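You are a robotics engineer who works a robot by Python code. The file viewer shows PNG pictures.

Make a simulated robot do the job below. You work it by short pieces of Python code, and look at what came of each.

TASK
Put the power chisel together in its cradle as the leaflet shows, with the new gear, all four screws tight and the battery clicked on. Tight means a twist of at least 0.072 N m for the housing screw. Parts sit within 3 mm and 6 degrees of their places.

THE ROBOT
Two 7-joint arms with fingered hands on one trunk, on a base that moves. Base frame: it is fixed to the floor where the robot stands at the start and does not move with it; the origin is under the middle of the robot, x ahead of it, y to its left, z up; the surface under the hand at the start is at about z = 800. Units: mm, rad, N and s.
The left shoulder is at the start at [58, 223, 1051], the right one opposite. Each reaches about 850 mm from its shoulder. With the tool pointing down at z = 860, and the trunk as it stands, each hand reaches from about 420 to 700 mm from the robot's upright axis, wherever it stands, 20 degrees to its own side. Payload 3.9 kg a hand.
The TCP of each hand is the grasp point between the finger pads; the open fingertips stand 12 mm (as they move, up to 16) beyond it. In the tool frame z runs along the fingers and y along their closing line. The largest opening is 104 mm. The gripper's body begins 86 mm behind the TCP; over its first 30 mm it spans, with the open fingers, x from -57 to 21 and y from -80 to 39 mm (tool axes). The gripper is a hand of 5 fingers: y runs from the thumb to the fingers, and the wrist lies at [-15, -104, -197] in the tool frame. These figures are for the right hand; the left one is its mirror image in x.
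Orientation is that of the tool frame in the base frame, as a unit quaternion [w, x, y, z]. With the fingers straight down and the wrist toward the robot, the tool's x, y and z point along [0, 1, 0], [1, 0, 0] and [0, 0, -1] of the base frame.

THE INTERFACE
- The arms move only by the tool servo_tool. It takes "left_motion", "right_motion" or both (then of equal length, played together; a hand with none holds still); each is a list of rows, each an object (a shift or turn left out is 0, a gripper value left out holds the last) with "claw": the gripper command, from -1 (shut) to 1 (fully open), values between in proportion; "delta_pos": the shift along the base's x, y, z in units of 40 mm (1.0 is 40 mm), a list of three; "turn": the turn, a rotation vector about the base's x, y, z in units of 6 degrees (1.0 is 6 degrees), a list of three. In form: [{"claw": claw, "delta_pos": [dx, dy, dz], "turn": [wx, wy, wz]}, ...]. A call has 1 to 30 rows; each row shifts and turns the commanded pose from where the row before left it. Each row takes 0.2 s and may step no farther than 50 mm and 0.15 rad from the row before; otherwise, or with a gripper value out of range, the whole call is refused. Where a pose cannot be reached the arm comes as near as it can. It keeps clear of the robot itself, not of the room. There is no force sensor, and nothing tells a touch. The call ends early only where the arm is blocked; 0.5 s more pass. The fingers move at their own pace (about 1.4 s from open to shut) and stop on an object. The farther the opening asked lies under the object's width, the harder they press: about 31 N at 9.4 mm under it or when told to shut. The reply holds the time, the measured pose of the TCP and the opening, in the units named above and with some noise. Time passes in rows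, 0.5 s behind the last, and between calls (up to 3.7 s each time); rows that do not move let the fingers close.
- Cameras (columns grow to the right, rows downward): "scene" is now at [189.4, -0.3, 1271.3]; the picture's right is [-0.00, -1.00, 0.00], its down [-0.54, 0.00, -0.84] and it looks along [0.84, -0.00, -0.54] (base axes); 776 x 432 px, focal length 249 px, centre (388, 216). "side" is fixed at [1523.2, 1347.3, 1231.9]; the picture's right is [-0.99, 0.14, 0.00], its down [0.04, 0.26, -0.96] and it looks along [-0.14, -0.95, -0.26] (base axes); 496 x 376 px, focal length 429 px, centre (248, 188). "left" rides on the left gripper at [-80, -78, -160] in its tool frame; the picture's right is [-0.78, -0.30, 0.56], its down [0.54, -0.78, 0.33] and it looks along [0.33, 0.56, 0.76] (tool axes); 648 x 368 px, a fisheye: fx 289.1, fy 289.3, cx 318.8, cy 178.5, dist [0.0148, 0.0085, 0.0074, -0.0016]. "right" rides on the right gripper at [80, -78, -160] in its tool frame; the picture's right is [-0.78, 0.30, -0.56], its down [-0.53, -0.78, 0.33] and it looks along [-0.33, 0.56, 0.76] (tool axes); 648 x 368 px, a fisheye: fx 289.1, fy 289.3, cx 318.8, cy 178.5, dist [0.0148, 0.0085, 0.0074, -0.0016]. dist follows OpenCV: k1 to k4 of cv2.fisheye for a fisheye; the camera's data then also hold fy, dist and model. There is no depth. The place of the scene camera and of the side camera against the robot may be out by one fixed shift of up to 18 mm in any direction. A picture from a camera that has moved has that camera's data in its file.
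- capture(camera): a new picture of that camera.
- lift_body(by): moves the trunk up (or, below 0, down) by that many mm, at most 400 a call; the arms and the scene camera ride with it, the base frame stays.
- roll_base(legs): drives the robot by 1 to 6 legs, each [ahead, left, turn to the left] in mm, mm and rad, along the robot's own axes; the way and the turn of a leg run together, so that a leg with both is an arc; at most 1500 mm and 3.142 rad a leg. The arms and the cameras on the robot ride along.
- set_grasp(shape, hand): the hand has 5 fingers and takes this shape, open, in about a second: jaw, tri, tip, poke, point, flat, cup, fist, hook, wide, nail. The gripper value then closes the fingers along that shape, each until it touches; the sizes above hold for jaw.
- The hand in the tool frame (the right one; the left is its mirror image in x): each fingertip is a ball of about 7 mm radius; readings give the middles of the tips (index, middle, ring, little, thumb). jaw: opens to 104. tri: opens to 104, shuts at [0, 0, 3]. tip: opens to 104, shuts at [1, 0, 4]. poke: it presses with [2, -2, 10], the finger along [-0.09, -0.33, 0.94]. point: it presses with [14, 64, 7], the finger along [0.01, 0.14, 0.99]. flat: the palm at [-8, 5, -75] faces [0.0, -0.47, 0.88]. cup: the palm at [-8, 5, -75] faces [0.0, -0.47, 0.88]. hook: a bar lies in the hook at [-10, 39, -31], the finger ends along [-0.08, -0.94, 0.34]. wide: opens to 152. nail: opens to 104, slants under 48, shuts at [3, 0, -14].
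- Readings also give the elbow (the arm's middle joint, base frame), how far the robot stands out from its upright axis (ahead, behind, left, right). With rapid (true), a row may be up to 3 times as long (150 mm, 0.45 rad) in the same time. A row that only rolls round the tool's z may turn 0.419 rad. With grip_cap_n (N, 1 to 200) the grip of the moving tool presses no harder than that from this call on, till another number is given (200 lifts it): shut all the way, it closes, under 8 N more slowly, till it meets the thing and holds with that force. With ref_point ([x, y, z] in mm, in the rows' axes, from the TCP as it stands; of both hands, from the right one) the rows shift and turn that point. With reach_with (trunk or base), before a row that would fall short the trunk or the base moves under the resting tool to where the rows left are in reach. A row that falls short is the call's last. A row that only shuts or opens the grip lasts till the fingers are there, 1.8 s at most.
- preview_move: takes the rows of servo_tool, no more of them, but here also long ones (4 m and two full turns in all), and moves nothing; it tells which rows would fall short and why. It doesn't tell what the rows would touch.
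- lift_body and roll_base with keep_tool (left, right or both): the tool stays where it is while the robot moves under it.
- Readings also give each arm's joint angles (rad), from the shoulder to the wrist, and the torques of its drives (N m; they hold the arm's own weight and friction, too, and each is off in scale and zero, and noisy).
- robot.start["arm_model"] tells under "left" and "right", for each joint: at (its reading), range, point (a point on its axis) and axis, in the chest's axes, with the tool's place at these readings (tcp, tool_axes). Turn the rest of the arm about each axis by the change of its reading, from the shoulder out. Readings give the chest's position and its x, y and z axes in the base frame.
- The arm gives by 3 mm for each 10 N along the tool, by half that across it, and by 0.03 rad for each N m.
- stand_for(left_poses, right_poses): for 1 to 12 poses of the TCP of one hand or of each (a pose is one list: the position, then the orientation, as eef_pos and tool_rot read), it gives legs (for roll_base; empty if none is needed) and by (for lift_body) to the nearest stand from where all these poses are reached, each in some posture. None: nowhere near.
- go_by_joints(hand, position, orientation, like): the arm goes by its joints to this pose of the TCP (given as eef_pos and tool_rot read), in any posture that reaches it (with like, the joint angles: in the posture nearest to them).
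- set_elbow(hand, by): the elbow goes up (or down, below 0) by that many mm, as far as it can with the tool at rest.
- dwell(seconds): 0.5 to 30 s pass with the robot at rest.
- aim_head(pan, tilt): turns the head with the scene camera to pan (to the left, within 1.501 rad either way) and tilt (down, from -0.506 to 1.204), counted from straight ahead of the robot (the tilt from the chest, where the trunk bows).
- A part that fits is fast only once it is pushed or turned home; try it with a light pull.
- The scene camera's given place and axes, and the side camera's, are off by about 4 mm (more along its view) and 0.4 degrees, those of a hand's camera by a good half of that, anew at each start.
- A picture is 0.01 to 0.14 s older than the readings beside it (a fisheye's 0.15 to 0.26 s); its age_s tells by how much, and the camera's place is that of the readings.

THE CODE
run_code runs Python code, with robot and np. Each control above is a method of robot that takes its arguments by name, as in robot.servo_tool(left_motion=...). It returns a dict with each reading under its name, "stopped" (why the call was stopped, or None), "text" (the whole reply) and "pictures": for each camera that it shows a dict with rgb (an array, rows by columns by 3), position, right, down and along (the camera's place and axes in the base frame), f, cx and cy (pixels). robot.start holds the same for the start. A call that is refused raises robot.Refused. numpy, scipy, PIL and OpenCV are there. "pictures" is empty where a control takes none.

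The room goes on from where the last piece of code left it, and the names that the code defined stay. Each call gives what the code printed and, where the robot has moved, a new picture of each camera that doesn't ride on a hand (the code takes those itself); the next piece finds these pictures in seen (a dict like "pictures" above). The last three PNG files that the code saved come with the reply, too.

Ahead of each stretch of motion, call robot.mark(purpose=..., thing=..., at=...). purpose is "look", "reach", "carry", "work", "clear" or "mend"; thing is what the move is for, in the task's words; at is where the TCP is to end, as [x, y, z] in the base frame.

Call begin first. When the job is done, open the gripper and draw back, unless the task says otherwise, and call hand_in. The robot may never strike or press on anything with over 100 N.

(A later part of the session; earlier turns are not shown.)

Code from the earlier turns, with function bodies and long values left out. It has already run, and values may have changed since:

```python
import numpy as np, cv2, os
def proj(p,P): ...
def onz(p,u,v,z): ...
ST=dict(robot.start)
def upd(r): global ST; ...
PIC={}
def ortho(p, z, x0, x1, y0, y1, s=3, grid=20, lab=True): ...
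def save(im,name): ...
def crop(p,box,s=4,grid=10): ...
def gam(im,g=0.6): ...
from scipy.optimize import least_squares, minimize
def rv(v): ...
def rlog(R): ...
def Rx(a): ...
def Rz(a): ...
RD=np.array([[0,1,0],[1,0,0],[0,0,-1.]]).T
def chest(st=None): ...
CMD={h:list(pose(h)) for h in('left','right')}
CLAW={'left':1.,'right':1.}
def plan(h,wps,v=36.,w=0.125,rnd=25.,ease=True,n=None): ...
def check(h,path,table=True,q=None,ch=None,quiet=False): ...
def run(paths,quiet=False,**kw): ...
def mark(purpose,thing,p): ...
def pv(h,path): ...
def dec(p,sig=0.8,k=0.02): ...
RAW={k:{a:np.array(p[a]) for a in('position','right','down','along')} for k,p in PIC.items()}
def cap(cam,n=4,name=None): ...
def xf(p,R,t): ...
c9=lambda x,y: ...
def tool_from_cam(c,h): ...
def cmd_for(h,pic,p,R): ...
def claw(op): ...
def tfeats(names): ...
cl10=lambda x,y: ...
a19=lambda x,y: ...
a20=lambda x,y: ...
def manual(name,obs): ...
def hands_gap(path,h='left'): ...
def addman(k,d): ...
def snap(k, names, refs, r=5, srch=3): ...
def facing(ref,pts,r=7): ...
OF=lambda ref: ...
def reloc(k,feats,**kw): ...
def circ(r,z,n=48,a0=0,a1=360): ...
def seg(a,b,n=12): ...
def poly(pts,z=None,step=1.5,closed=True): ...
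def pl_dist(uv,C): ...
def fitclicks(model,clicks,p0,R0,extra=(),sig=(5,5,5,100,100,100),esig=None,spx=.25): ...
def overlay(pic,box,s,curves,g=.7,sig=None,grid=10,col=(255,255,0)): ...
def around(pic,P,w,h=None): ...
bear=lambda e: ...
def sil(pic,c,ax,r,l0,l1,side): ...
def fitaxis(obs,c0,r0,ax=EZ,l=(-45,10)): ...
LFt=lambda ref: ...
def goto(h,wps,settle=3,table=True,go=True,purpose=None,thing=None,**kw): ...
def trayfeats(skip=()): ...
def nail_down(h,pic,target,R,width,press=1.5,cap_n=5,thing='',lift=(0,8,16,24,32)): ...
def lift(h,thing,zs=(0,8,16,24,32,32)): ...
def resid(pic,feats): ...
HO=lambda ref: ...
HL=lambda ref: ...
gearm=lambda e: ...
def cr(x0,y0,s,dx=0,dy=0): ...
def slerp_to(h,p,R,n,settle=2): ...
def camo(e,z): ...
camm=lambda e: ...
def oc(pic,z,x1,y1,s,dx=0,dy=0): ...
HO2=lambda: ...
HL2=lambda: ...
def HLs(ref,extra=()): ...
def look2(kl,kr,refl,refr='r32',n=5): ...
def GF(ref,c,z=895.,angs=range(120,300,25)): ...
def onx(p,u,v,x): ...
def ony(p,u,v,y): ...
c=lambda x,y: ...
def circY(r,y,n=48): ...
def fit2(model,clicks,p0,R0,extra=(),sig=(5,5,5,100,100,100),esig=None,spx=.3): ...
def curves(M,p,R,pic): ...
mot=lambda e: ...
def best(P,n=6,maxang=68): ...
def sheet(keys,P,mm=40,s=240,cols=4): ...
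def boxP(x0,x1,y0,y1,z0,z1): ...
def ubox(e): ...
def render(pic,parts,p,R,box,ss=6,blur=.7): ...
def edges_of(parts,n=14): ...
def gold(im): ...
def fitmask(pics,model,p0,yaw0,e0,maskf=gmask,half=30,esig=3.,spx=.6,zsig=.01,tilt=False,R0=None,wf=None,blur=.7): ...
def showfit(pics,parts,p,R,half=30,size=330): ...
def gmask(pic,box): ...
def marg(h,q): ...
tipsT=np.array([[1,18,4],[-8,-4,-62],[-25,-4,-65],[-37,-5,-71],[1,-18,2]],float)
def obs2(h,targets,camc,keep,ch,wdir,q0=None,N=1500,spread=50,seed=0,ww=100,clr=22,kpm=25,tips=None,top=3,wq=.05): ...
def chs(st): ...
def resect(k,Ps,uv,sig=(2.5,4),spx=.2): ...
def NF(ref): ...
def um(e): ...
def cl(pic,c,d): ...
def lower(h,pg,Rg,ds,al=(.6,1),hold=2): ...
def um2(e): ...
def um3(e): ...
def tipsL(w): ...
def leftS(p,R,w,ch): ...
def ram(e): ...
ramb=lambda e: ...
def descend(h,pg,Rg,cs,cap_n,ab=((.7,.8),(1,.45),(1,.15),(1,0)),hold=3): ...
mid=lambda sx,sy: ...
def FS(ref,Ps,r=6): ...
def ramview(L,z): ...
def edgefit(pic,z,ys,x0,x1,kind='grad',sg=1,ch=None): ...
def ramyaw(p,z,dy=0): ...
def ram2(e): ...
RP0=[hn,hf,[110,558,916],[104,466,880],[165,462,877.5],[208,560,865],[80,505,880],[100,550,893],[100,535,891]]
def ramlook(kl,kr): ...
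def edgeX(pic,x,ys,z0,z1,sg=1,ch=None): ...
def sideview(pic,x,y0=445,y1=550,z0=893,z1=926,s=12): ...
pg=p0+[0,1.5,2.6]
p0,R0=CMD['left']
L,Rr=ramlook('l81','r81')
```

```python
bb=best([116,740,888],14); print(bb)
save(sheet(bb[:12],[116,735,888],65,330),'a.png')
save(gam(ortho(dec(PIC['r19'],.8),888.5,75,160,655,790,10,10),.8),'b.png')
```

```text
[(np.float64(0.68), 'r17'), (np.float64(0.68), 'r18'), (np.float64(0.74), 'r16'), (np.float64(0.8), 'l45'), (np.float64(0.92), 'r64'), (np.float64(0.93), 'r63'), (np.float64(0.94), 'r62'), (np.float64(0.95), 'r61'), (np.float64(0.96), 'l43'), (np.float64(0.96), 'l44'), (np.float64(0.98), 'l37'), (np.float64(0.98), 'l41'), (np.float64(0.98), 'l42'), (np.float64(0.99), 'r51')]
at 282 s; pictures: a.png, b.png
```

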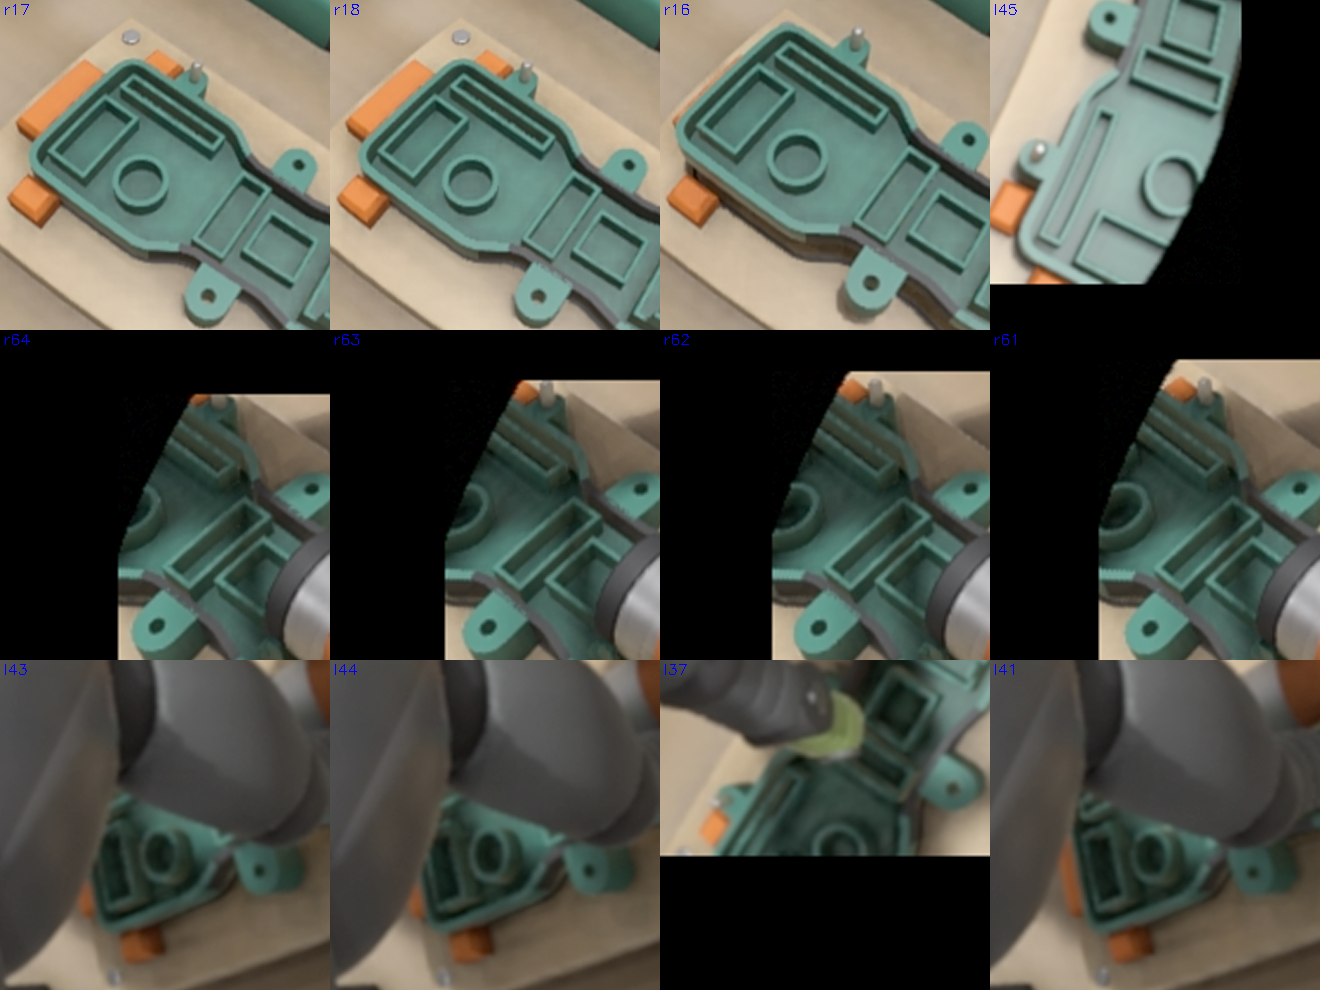

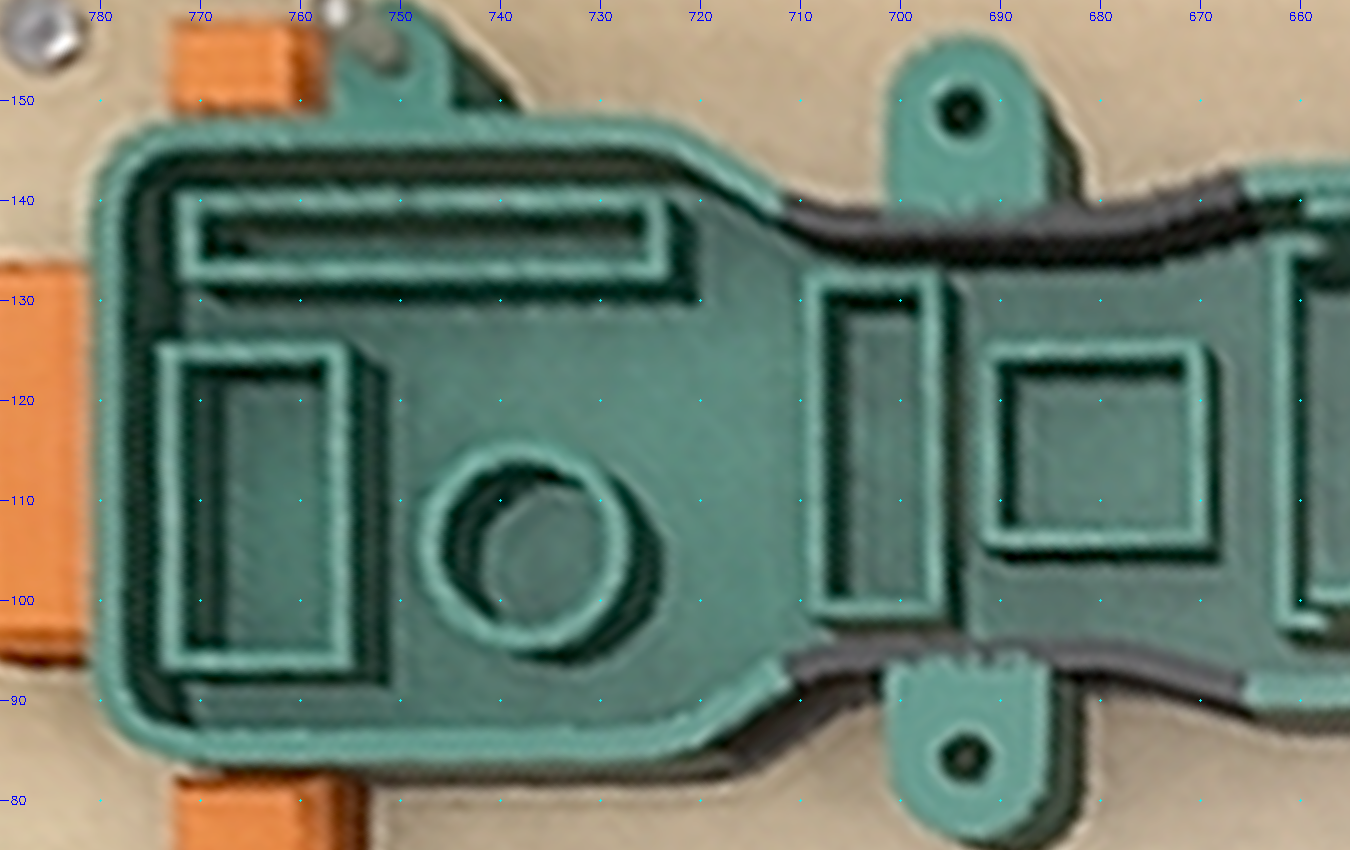

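```python
ch3=chest()
PK=dict(pcb=np.array([136.8,747.6,881]),ter=np.array([109.6,764.4,881]),cap=np.array([105.4,737.5,881]),fil=np.array([115.9,702.6,881]),sw=np.array([115.9,680.5,881]))
K2=np.vstack([leftS(p,Rz(yw)@RD,w,ch3) for p,w,yw in(([137,748,914],3,0),([137,748,935],3,0),([110,764,912],14,-90),([105,738,908],15,-25),([116,680,916],16,0),([116,702,912],30,0))])
tg2=np.array([[137,725,890],[137,725,915],[137,770,890],[95,757,890],[124,757,890],[100,733,890],[108,671,893],[100,698,893.]])
stack=np.array([[116,558,908,12.],[116,610,902,17],[116,630,902,17],[116,645,902,17]])
qR=np.array(ST['right_joint angles']); RES=[]
for camc,wd in(([20,630,970],[.65,.6,-.45]),([80,590,990],[.25,.8,-.55]),([-10,690,940],[.9,.25,-.35])):
    wd=np.array(wd)/np.linalg.norm(wd)
    RES.append(obs2('right',tg2,camc,K2,ch3,wd,q0=qR,clr=25,kpm=35,top=3,wq=.15,ww=150,occ=stack,tips=tipsT,spread=35))
```

```text
193 [194.9 628.4 961.8] [ 13.6 -56.4  15.5] [184. 173. 208. 175. 192. 164. 143. 145.] 0 25.0 35 [  54.   22.  -80.   81. -144.  -15. -154.] [  2.4 643.  985.6]
193 [197.2 628.7 963.1] [ 13.1 -58.3  20.5] [185. 175. 212. 179. 195. 166. 140. 145.] 0 25.0 35 [  58.   21.  -85.   77. -148.  -22. -150.] [  3.3 630.9 977.6]
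197 [194.4 613.8 955.4] [  4.6 -52.   21.7] [190. 179. 217. 184. 200. 171. 146. 150.] 0 25.0 35 [  61.   23.  -86.   81. -149.  -12. -153.] [  2.7 628.6 984.3]
216 [223.1 620.2 926.3] [  5.7 -43.7  28.9] [174. 163. 205. 178. 189. 161. 126. 136.] 30 25.0 36 [  73.   14. -102.   67. -155.  -20. -135.] [ 36.3 615.3 980.1]
223 [185.  608.4 962.7] [  5.5 -58.9  21.5] [196. 187. 223. 189. 206. 175. 149. 154.] 0 25.0 39 [  57.   24.  -82.   81. -149.  -19. -157.] [ -8.9 621.4 970.2]
237 [191.1 593.1 956.7] [ -8.7 -50.2  27. ] [195. 186. 224. 191. 207. 177. 148. 154.] 20 29.0 35 [  63.   25.  -86.   84. -153.   -7. -161.] [ -0.8 617.  977. ]
204 [190.7 627.9 966.6] [ 15.5 -60.6  15.8] [186. 176. 211. 177. 194. 165. 143. 146.] 0 25.0 35 [  53.   22.  -80.   80. -145.  -21. -154.] [ -3.2 638.9 977.4]
211 [177.8 618.7 971.6] [ 15.8 -65.3  14.3] [194. 186. 219. 183. 202. 171. 150. 152.] 0 25.0 36 [  50.   23.  -77.   80. -144.  -25. -157.] [-16.  634.4 968.1]
274 [-55.5 674.7 835.2] [ 41.6  17.5 -58.6] [240. 227. 258. 224. 243. 217. 204. 203.] 0 25.0 35 [  11.   17.  -33.  120. -149.   95. -111.] [ -43.   644.9 1027. ]
at 282 s; pictures: none, as the robot has not moved
```

```python
OB2=RES[0]
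ims=[]
for k in('l39','l38','l64'):
    p=PIC[k]; b=around(p,[459,1173,890],50 if k!='l64' else 36); b=(b[0],b[1],b[2],min(b[3],368)); print(k,b); im=gam(crop(dec(p,1.),b,6 if k!='l64' else 8,10),.8); ims.append(im)
save(ims[0],'a.png')
D_=cap('side',12,'d14'); b=around(D_,[459,1173,890],24,20); print(b); save(np.hstack([gam(crop(D_,b,14,10),.8)]),'b.png')
save(np.hstack([gam(crop(dec(PIC['r45'],.8),(30,35,165,150),5,10),.9),gam(crop(dec(PIC['r46'],.8),(10,120,145,235),5,10),.9)]),'c.png')
```

```text
l39 (289, 283, 389, 368)
l38 (339, 276, 439, 368)
l64 (257, 296, 329, 368)
(48, 270, 96, 310)
at 282 s; pictures: a.png, b.png, c.png
```

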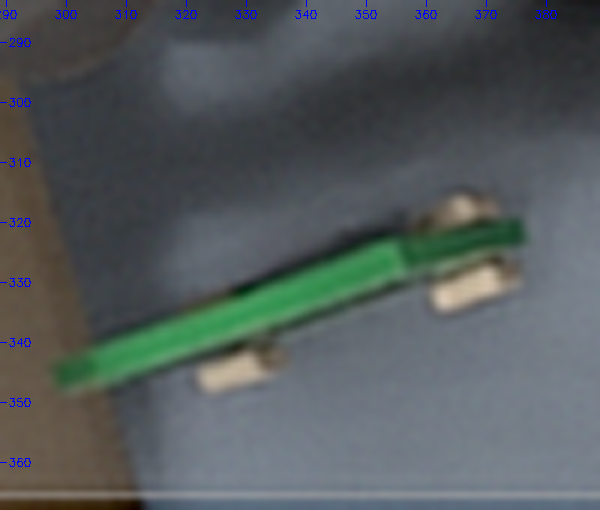

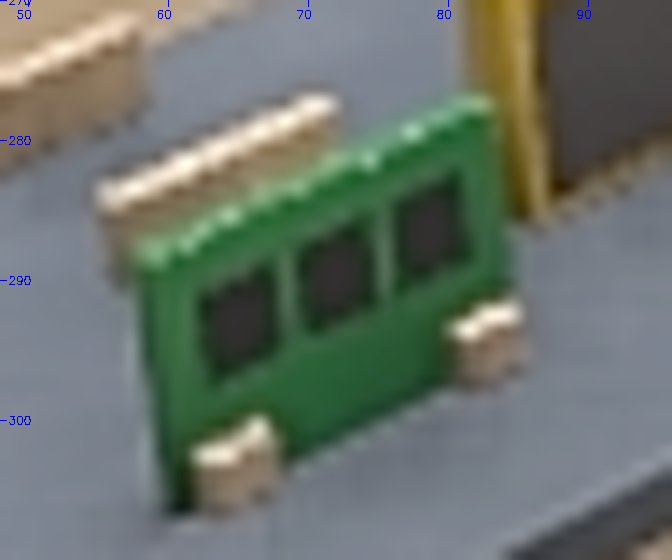

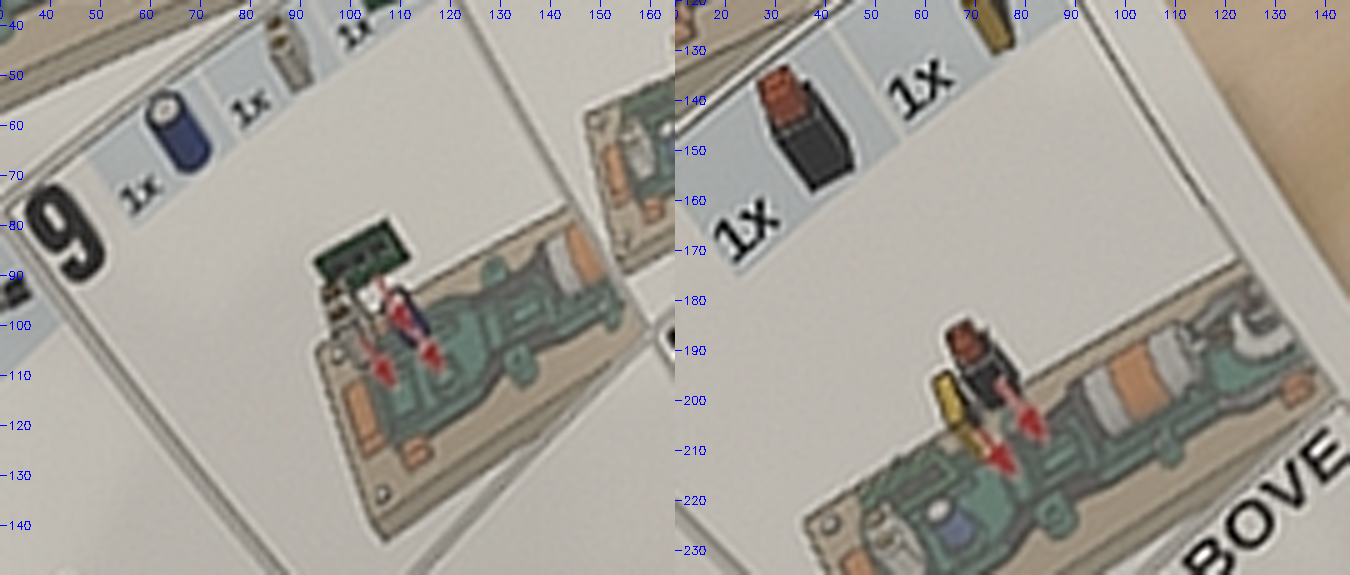

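```python
def bx(e):
    a,b,h=e[:3]; d={}
    for nx,sx in(('f',1),('n',-1)):
        for ny,sy in(('r',1),('f',-1)):
            d['t'+nx+ny]=np.array([sx*a/2,sy*b/2,h]); d['b'+nx+ny]=np.array([sx*a/2,sy*b/2,0]); d['v'+nx+ny]=np.linspace([sx*a/2,sy*b/2,-2],[sx*a/2,sy*b/2,h+2],6)
    for nz,z in(('T',h),('B',0)):
        for nx,sx in(('f',1),('n',-1)): d[nz+nx]=np.linspace([sx*a/2,-b/2-2,z],[sx*a/2,b/2+2,z],6)
        for ny,sy in(('r',1),('F',-1)): d[nz+ny]=np.linspace([-a/2-2,sy*b/2,z],[a/2+2,sy*b/2,z],6)
    return d
bxb=lambda e:[boxP(-e[0]/2,e[0]/2,-e[1]/2,e[1]/2,0,e[2])]
ck=cl(PIC['l39'],cr(289,283,6),dict(tfr=(50,362),tnr=(60,393),tff=(398,238),tnf=(408,272),bff=(520,215),bnf=(526,243)))+cl(D_,cr(48,270,14),dict(tnr=(152,262),tnf=(492,105),bnr=(178,518)))
pP,RP_,eP=fit2(bx,ck,np.array([459,1173,868.]),np.eye(3),[4,44,35],sig=(5,5,.7,10,10,100),esig=[.5,2,3],spx=.4)
Rg=RP_@RD; Rg=Rz(np.degrees(rlog(RP_))[2])@RD
p0,R0=CMD['left']; p1=p0+[0,0,2.4]
sv=CMD['left'],CLAW['left']; CMD['left']=[p1,R0]; CLAW['left']=claw(26)
pathL=plan('left',[(p1+[0,0,42],R0,None,16),([135,640,985],RD,None),(pP+[-8,-5,95],Rg,claw(60),40)]); CMD['left'],CLAW['left']=sv
check('left',pathL)
pathR=plan('right',[((CMD['right'][0]+OB2[0])/2+[-12,0,12],None,None),(OB2[0],OB2[1],None)],v=26); check('right',pathR); r=pv('right',pathR); print(len(pathL))
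```

```text
fit [459.0, 1174.99, 872.77] turn [ 1.  -0.2  0.9] extra [3.49, 42.56, 31.12] sd [0.19, 0.31, 0.71] [0.6 0.4 0.3] rms [0.1, 0.02, 0.24, 0.03, 0.08, 0.55, 0.27, 0.15, 0.2]
left 24 rows; ik err 0.0 q [ 83. 107. -94.  95.  65. -49.  46.] {'cradle': (12.0, 0, 0), 'works': (-8.0, 0, 0), 'table': (44.0, 0, 0)}
right 10 rows; ik err 0.0 q [  55.   22.  -81.   81. -141.  -15. -157.] {'leaf': (44.0, 0, 0), 'cradle': (40.0, 22, 2), 'works': (21.0, 18, 1), 'table': (37.0, 24, 0)}
every row is in reach
24
at 282 s; pictures: scene, side
```

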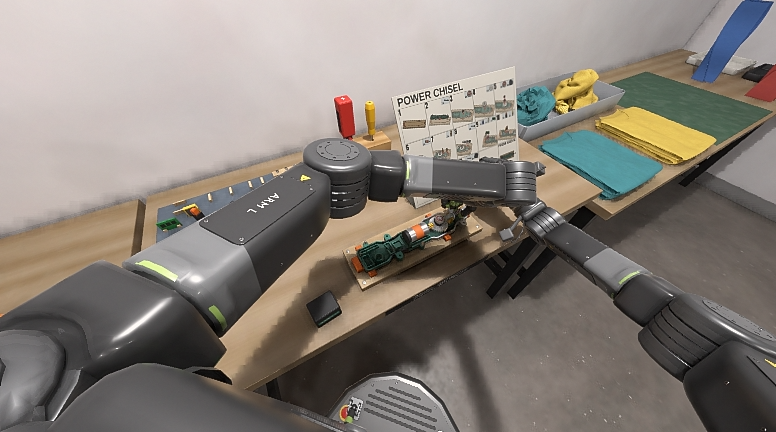

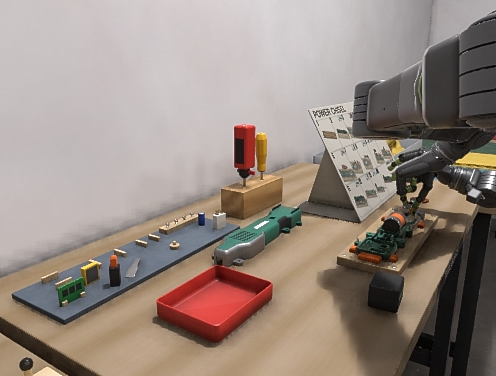

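```python
mark('clear','ram',p1+[0,0,42])
run({'left':[(p1,R0,-1),(p1,R0,claw(26))]+pathL[:12]},quiet=True,grip_cap_n=40)
Rr=cap('right',4,'r82'); reloc('r82',FS('r66',RP0,4),srch=(3,1.5),sig=(2.5,4),spx=.1) if False else reloc('r82',FS('r72',RP0,4),srch=(3,1.5),sig=(2.5,4),spx=.1); save(sideview(Rr,110.3),'a.png')
print(CMD['left'][0])
mark('reach','circuit board',pP+[0,0,28])
run({'left':pathL[12:],'right':pathR})
upd(robot.set_grasp(shape='tri',hand='left')); CLAW['left']=1.
L=cap('left',5,'l82'); Rr=cap('right',5,'r83')
save(gam(crop(L,(0,0,648,368),2,20),.7),'b.png'); save(gam(crop(Rr,(0,0,648,368),2,20),.7),'c.png')
```

```text
localize 3 of 9 med 0.05 max 0.07 shift [-1.3  0.4  0.2] mrad [-1.6  4.1  0.3]
[224.7 790.4 980.1]
left at [ 451.6 1171.5  968.6] rot [0.1 0.2 0.8] err [0.6 1.6 0.8] [0.09, 0.21, -0.09] open 59.5 q [ 104.  109. -106.   96.   62.  -57.   42.] elbow [  84. 1334. 1187.] t 289.7
right at [196.1 628.1 959.5] rot [ 13.5 -56.2  15.5] err [ 1.2 -0.3 -2.3] [-0.16, 0.12, -0.06] open 10.6 q [  56.   23.  -81.   82. -141.  -15. -156.] elbow [-303.  484. 1034.] t 289.7
at 291 s; pictures: scene, side, a.png, b.png, c.png
```

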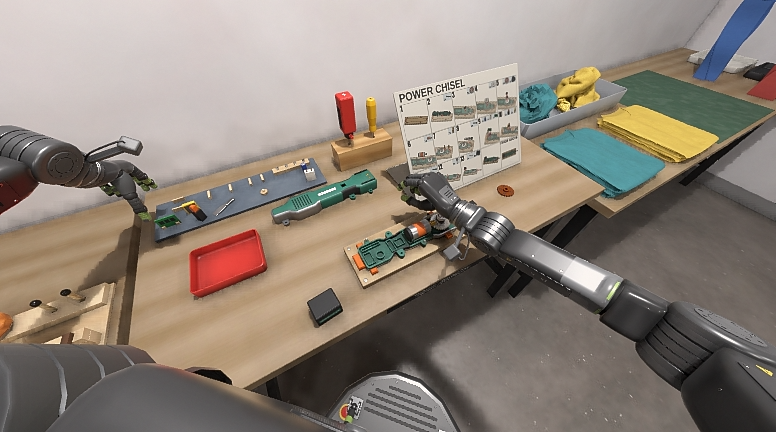

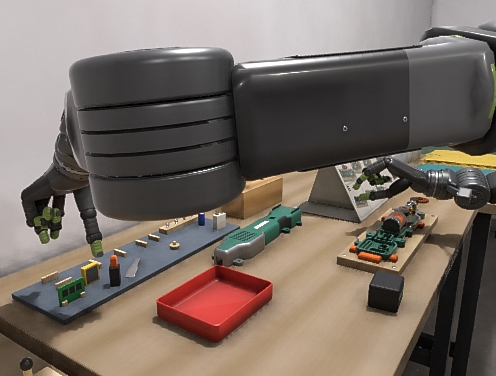

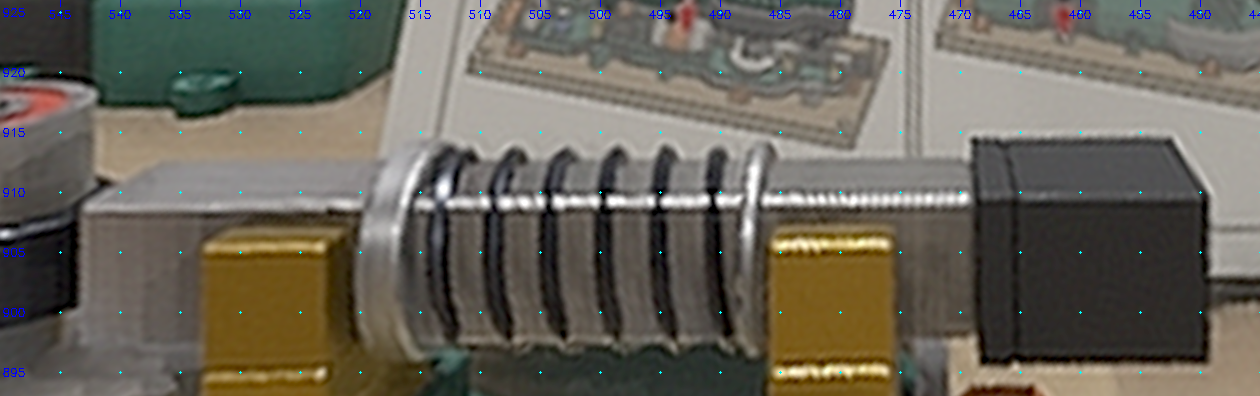

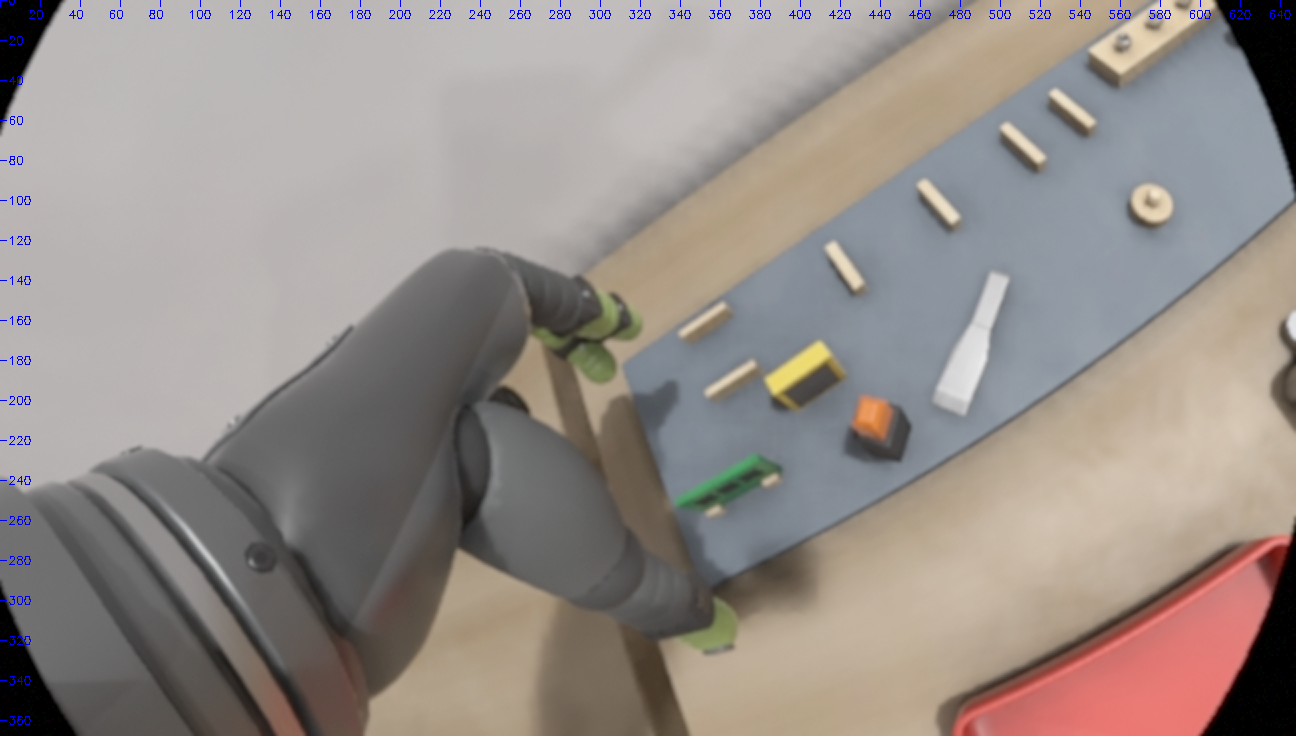

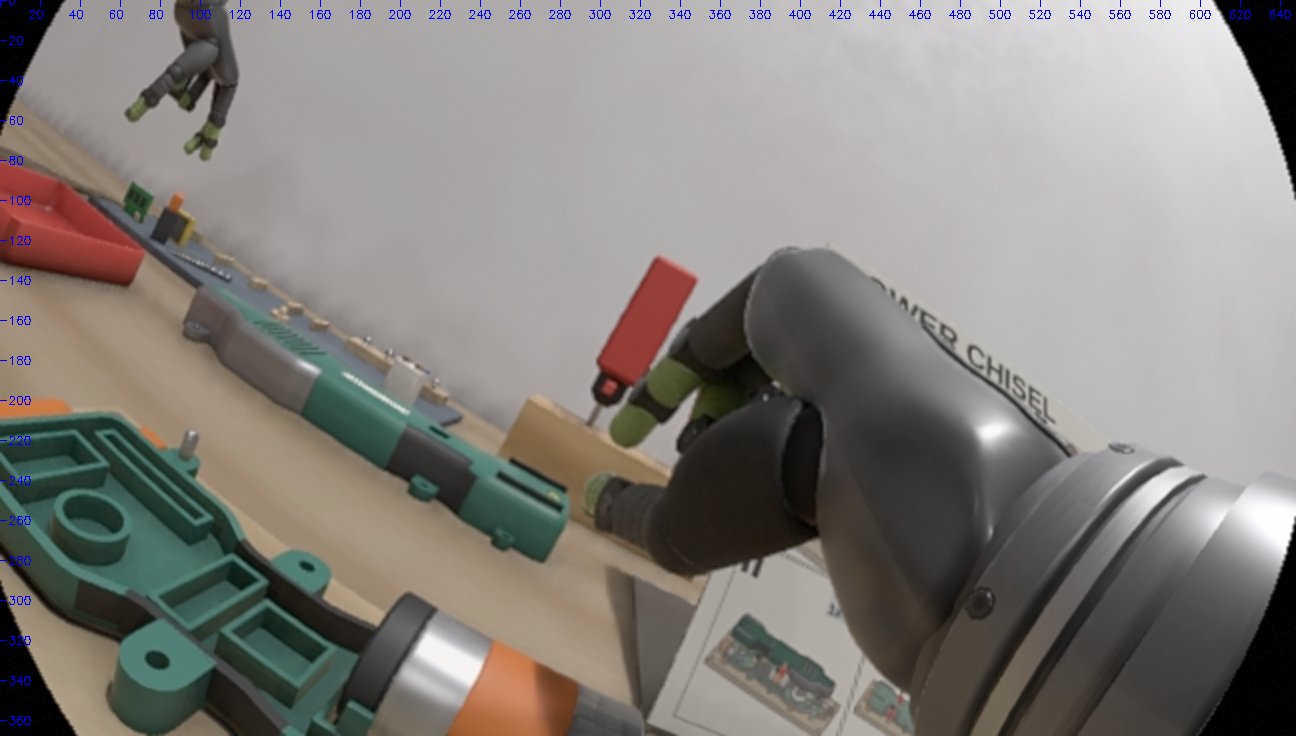

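```python
save(gam(crop(dec(Rr,.8),(0,195,180,368),7,10),.6),'a.png')
save(gam(crop(dec(PIC['r19'],.8),(15,60,165,190),8,10),.7),'b.png')
save(gam(crop(dec(L,1.),(328,160,468,270),9,10),.8),'c.png')
```

```text
at 291 s; pictures: a.png, b.png, c.png
```

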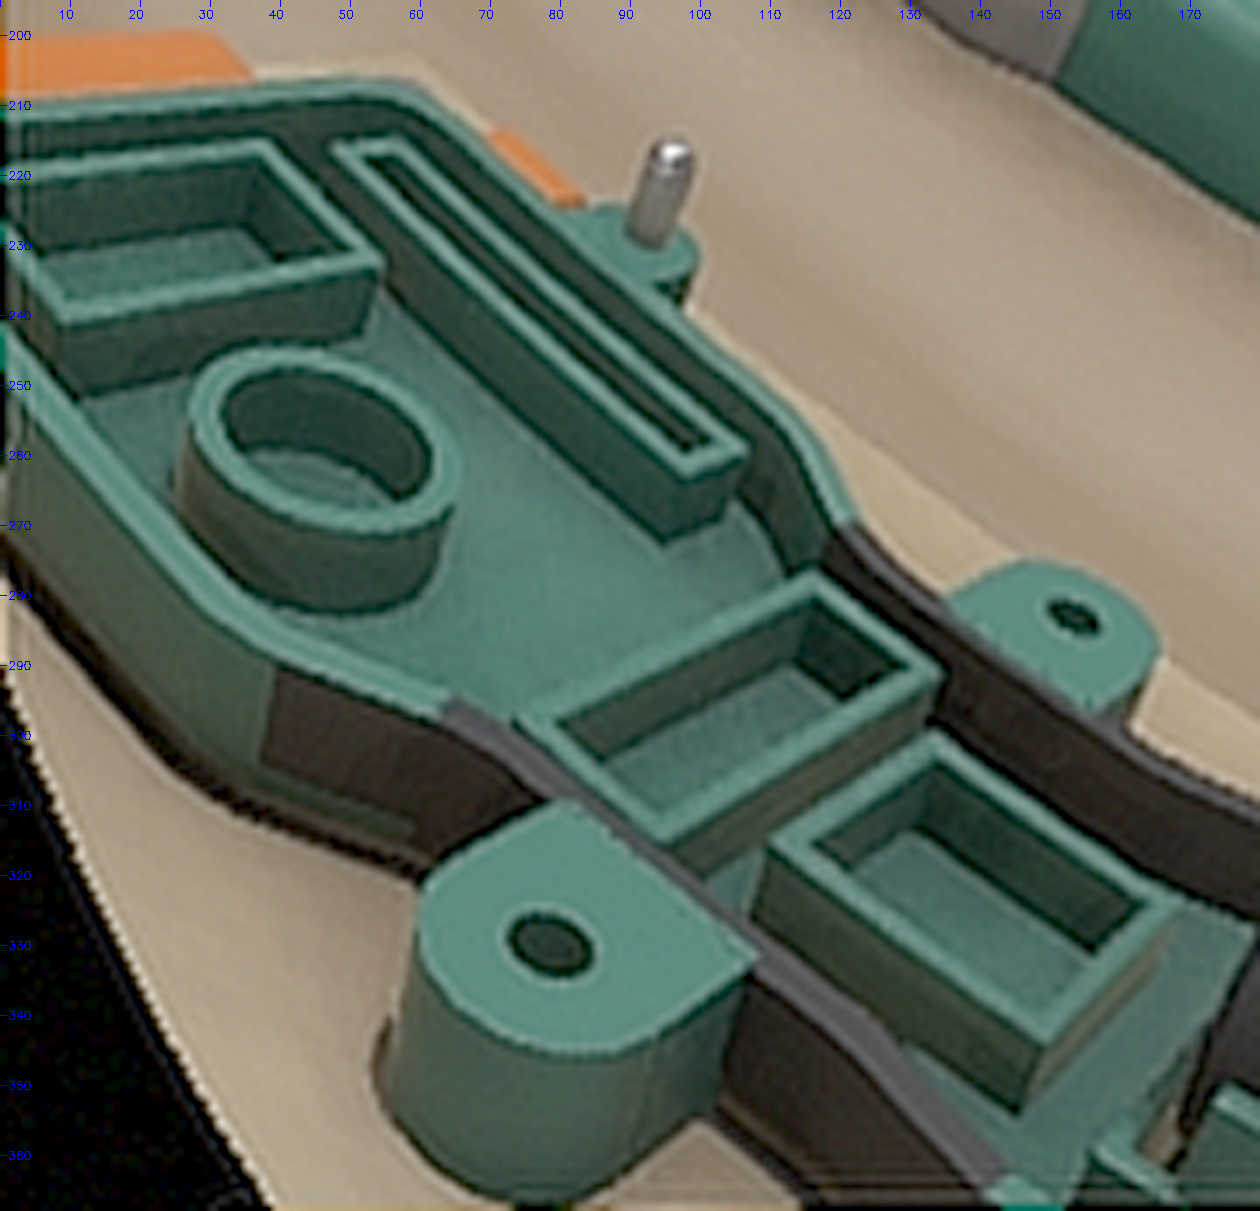

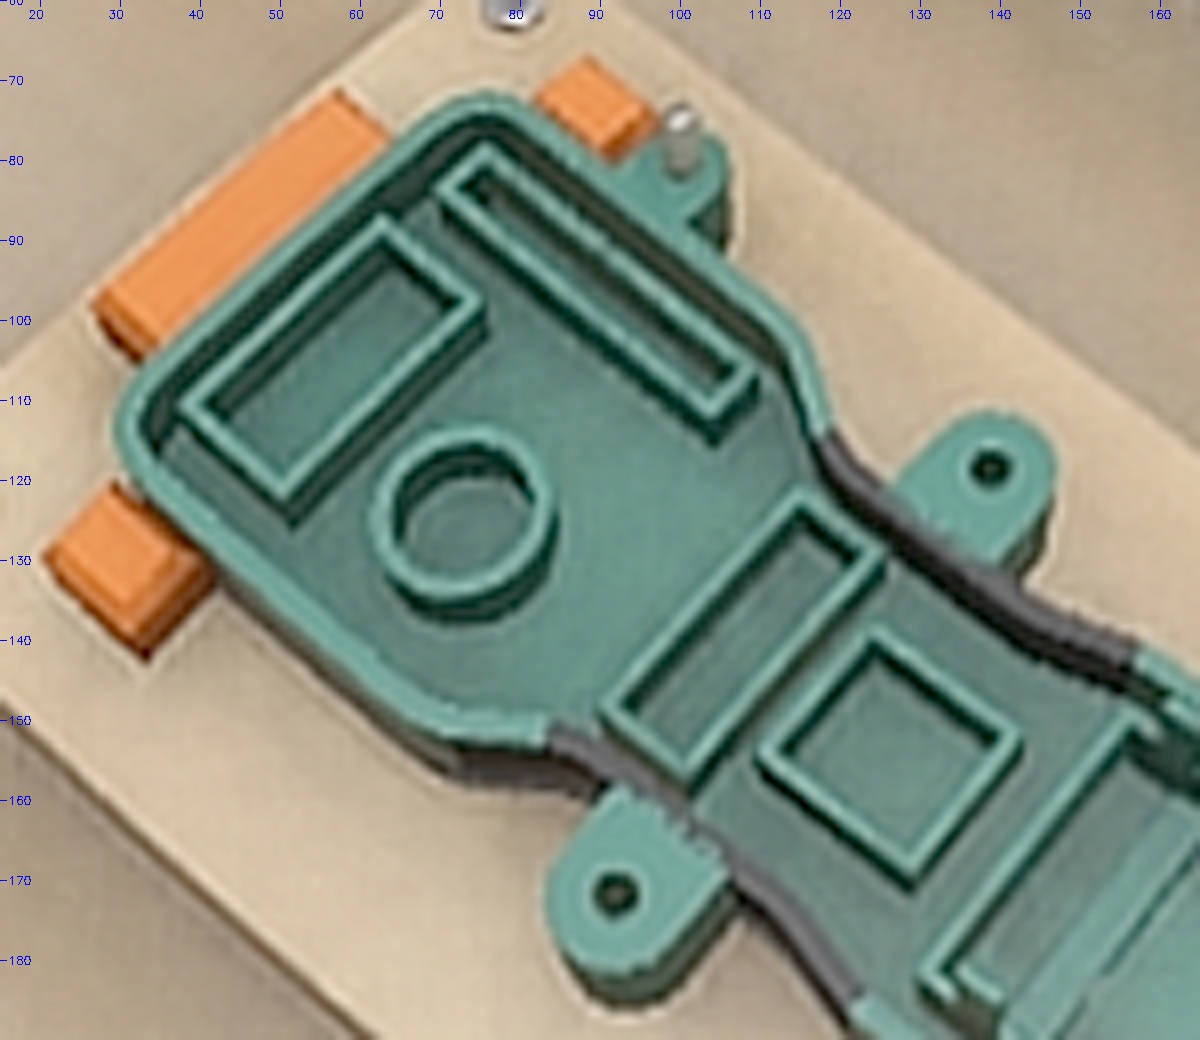

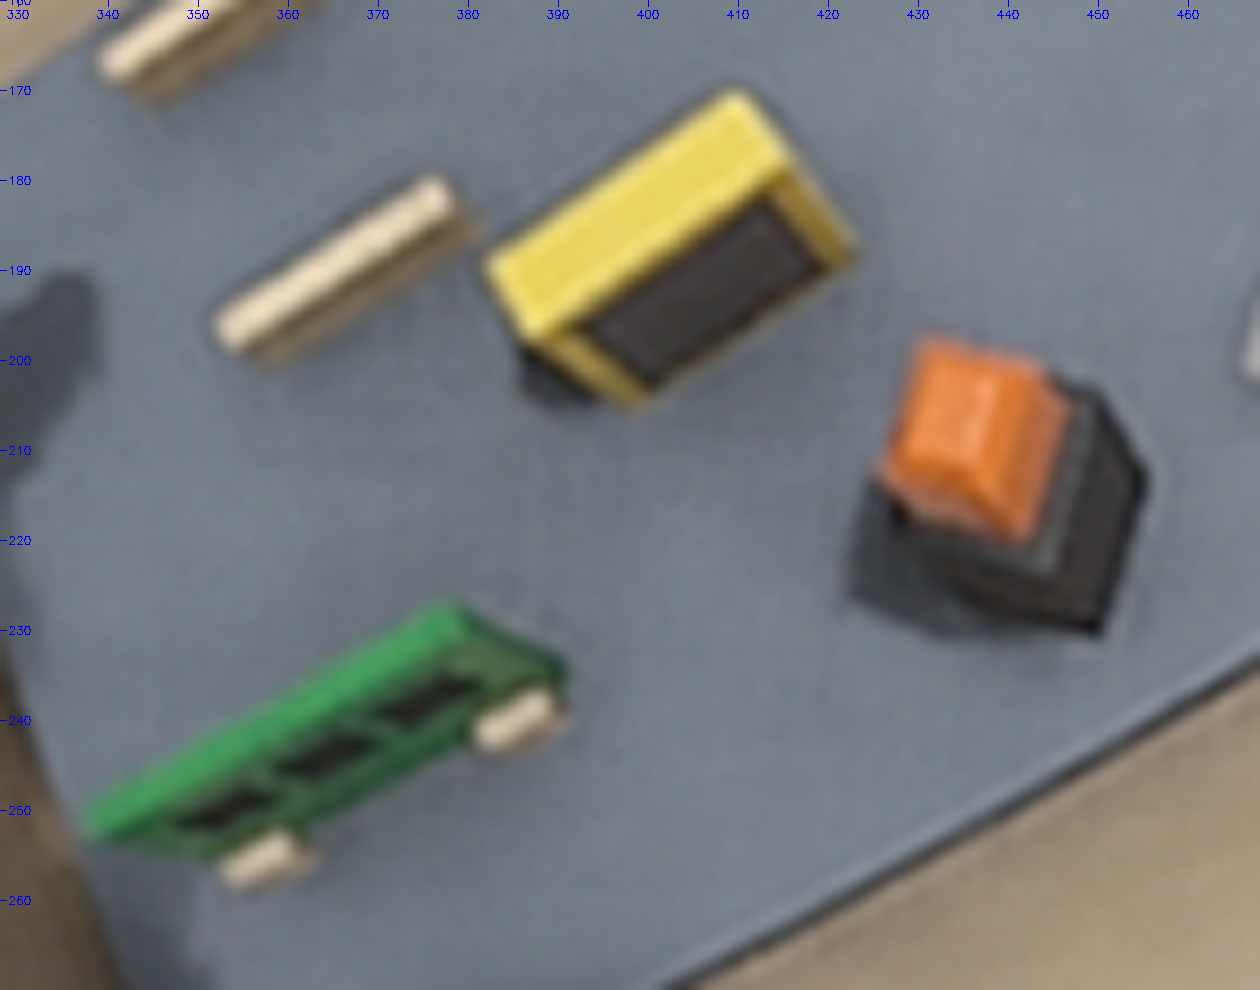

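```python
cA=cr(0,195,7); cB=cr(15,60,8)
PTS=dict(hn=((551,944),(616,893)),hf=((1072,618),(990,467)),dw=((672,150),(680,120)),
 pcb_nr=((340,150),(443,193)),pcb_fr=((400,146),(487,152)),pcb_ff=((733,452),(748,370)),pcb_nf=((688,465),(710,413)),
 ter_fr=((265,147),(382,224)),ter_ff=((372,260),(478,300)),ter_nf=((62,310),(284,494)),cap_c=((324,439),(463,513)),
 fil_fr=((812,578),(802,494)),fil_ff=((932,672),(876,547)),fil_nf=((660,828),(686,775)),fil_nr=((530,720),(612,712)),
 sw_fr=((932,745),(872,635)),sw_ff=((1165,912),(1015,737)),sw_nf=((1042,1025),(912,868)),sw_nr=((785,845),(768,750)))
nms=list(PTS); uA=np.array(cA([PTS[n][0] for n in nms])); uB=np.array(cB([PTS[n][1] for n in nms])); R19=PIC['r19']; c0=Rr['position'].copy()
mk=lambda x:xf(Rr,rv(x[3:6]/1000),c0+x[:3]-rv(x[3:6]/1000)@c0)
grp=['pcb','ter','cap','fil','sw']
def zs(x): return np.array([891 if n[0]=='h' else 900.5+x[11] if n=='dw' else 888+x[6+grp.index(n.split('_')[0])] for n in nms])
def pts(x): return np.c_[x[12:].reshape(-1,2),zs(x)]
x0=np.r_[np.zeros(12),np.array([onz(R19,*u,z)[:2] for u,z in zip(uB,zs(np.zeros(12)))]).ravel()]
o=least_squares(lambda x:np.r_[((proj(mk(x),pts(x))-uA)/.35).ravel(),((proj(R19,pts(x))-uB)/.25).ravel(),x[:3]/2.5,x[3:6]/5,x[6:12]/3,(x[6:11]-x[6:11].mean())/.5],x0,loss='soft_l1'); x=o.x
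print(x[:12].round(2),np.abs(proj(mk(x),pts(x))-uA).max(1).round(1))
q_=mk(x); PIC['r83'].update({a:q_[a] for a in('position','right','down','along')}); RAW.pop('r83',None)
HP=dict(zip(nms,pts(x))); HP['ter_nr']=onz(R19,*cB([(190,405)])[0],HP['ter_fr'][2])
for n,v in HP.items(): print(n,v.round(2).tolist())
for g in grp:
    v=np.array([HP[n] for n in HP if n.startswith(g)]); PK[g]=np.r_[v.mean(0)[:2],881.]; print(g,v.mean(0).round(2),np.ptp(v,0).round(2))
print('floor',[ (onx(Rr,*cA([u])[0],X)).round(1) for u,X in(((665,545),HP['pcb_nf'][0]-1),((1018,1112),HP['sw_nf'][0]-1))])
```

```text
[-0.7 -1.3 -1.1  1.3 -4.9  1.1  1.3  1.   1.   1.5  1.   0.2] [0.2 0.1 0.3 0.2 0.2 0.7 0.5 0.3 0.3 0.3 0.1 0.2 1.  0.4 0.2 0.7 0.3 0.7 0.4]
hn [83.97, 692.22, 891.0]
hf [147.66, 693.02, 891.0]
dw [152.6, 749.27, 900.68]
pcb_nr [132.1, 770.22, 889.3]
pcb_fr [139.52, 770.34, 889.3]
pcb_ff [139.21, 723.83, 889.3]
pcb_nf [132.55, 723.46, 889.3]
ter_fr [124.71, 772.4, 889.01]
ter_ff [124.94, 755.63, 889.01]
ter_nf [93.58, 755.17, 889.01]
cap_c [105.14, 736.91, 888.98]
fil_fr [131.55, 708.27, 889.52]
fil_ff [132.09, 696.51, 889.52]
fil_nf [98.75, 695.81, 889.52]
fil_nr [98.58, 707.29, 889.52]
sw_fr [124.15, 690.64, 889.03]
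sw_ff [124.67, 670.04, 889.03]
sw_nf [106.33, 669.91, 889.03]
sw_nr [106.21, 690.63, 889.03]
ter_nr [93.93, 772.22, 889.01]
pcb [135.8 747.  889.3] [ 7.4 46.9  0. ]
ter [109.3 763.9 889. ] [31.4 17.2  0. ]
cap [105.1 736.9 889. ] [0. 0. 0.]
fil [115.2 702.  889.5] [33.5 12.4  0. ]
sw [115.3 680.3 889. ] [18.5 20.7  0. ]
floor [array([131.5, 722.3, 882.5]), array([105.3, 669.1, 882.5])]
at 291 s; pictures: none, as the robot has not moved
```

```python
cC=cr(328,160,9)
Q=np.array([onz(L,*u,903.9) for u in cC([(78,815),(92,842),(455,595),(470,632)])]); print(Q,Q.mean(0))
yw=np.degrees(np.arctan2(*(Q[2:].mean(0)-Q[:2].mean(0))[:2]*[1,-1])); print(yw)
Rg=Rz(1.0)@RD; TRI=np.array([.3,-1.3,3.7])
pc_=np.r_[Q.mean(0)[:2],903.9-5]+[0,1.5,0]; pg,_=cmd_for('left',L,pc_-Rg@TRI,Rg); print(pg)
path=goto('left',[(pg+[0,0,45],Rg,claw(60),12),(pg+[0,0,20],Rg,claw(26),8)],settle=4,purpose='reach',thing='circuit board')
L=cap('left',5,'l83'); print(ST['left_fingertips'])
save(gam(crop(dec(L,1.),(290,190,390,280),11,10),.8),'a.png')
```

```text
[[ 459.2 1197.7  903.9]
 [ 456.  1197.2  903.9]
 [ 460.3 1153.3  903.9]
 [ 456.4 1153.4  903.9]] [ 457.9 1175.4  903.9]
1.0083957193199191
[ 457.9 1175.   902.7]
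left 11 rows; ik err 0.0 q [ 102.  106. -114.   92.   60.  -48.   46.] {'table': (49.0, 4, 6)}
left at [ 458.4 1175.9  923. ] rot [0.1 0.2 0.8] err [0.5 1.  0.3] [0.09, 0.21, -0.23] open 25.9 q [ 101.  107. -112.   92.   61.  -48.   45.] elbow [  93. 1328. 1191.] t 293.0
[[-9.2, 19.9, 3.2], [8.0, 20.3, 3.8], [25.2, -7.1, -54.7], [35.9, -8.8, -61.9], [-0.1, -20.8, 3.4]]
at 293 s; pictures: scene, side, a.png
```

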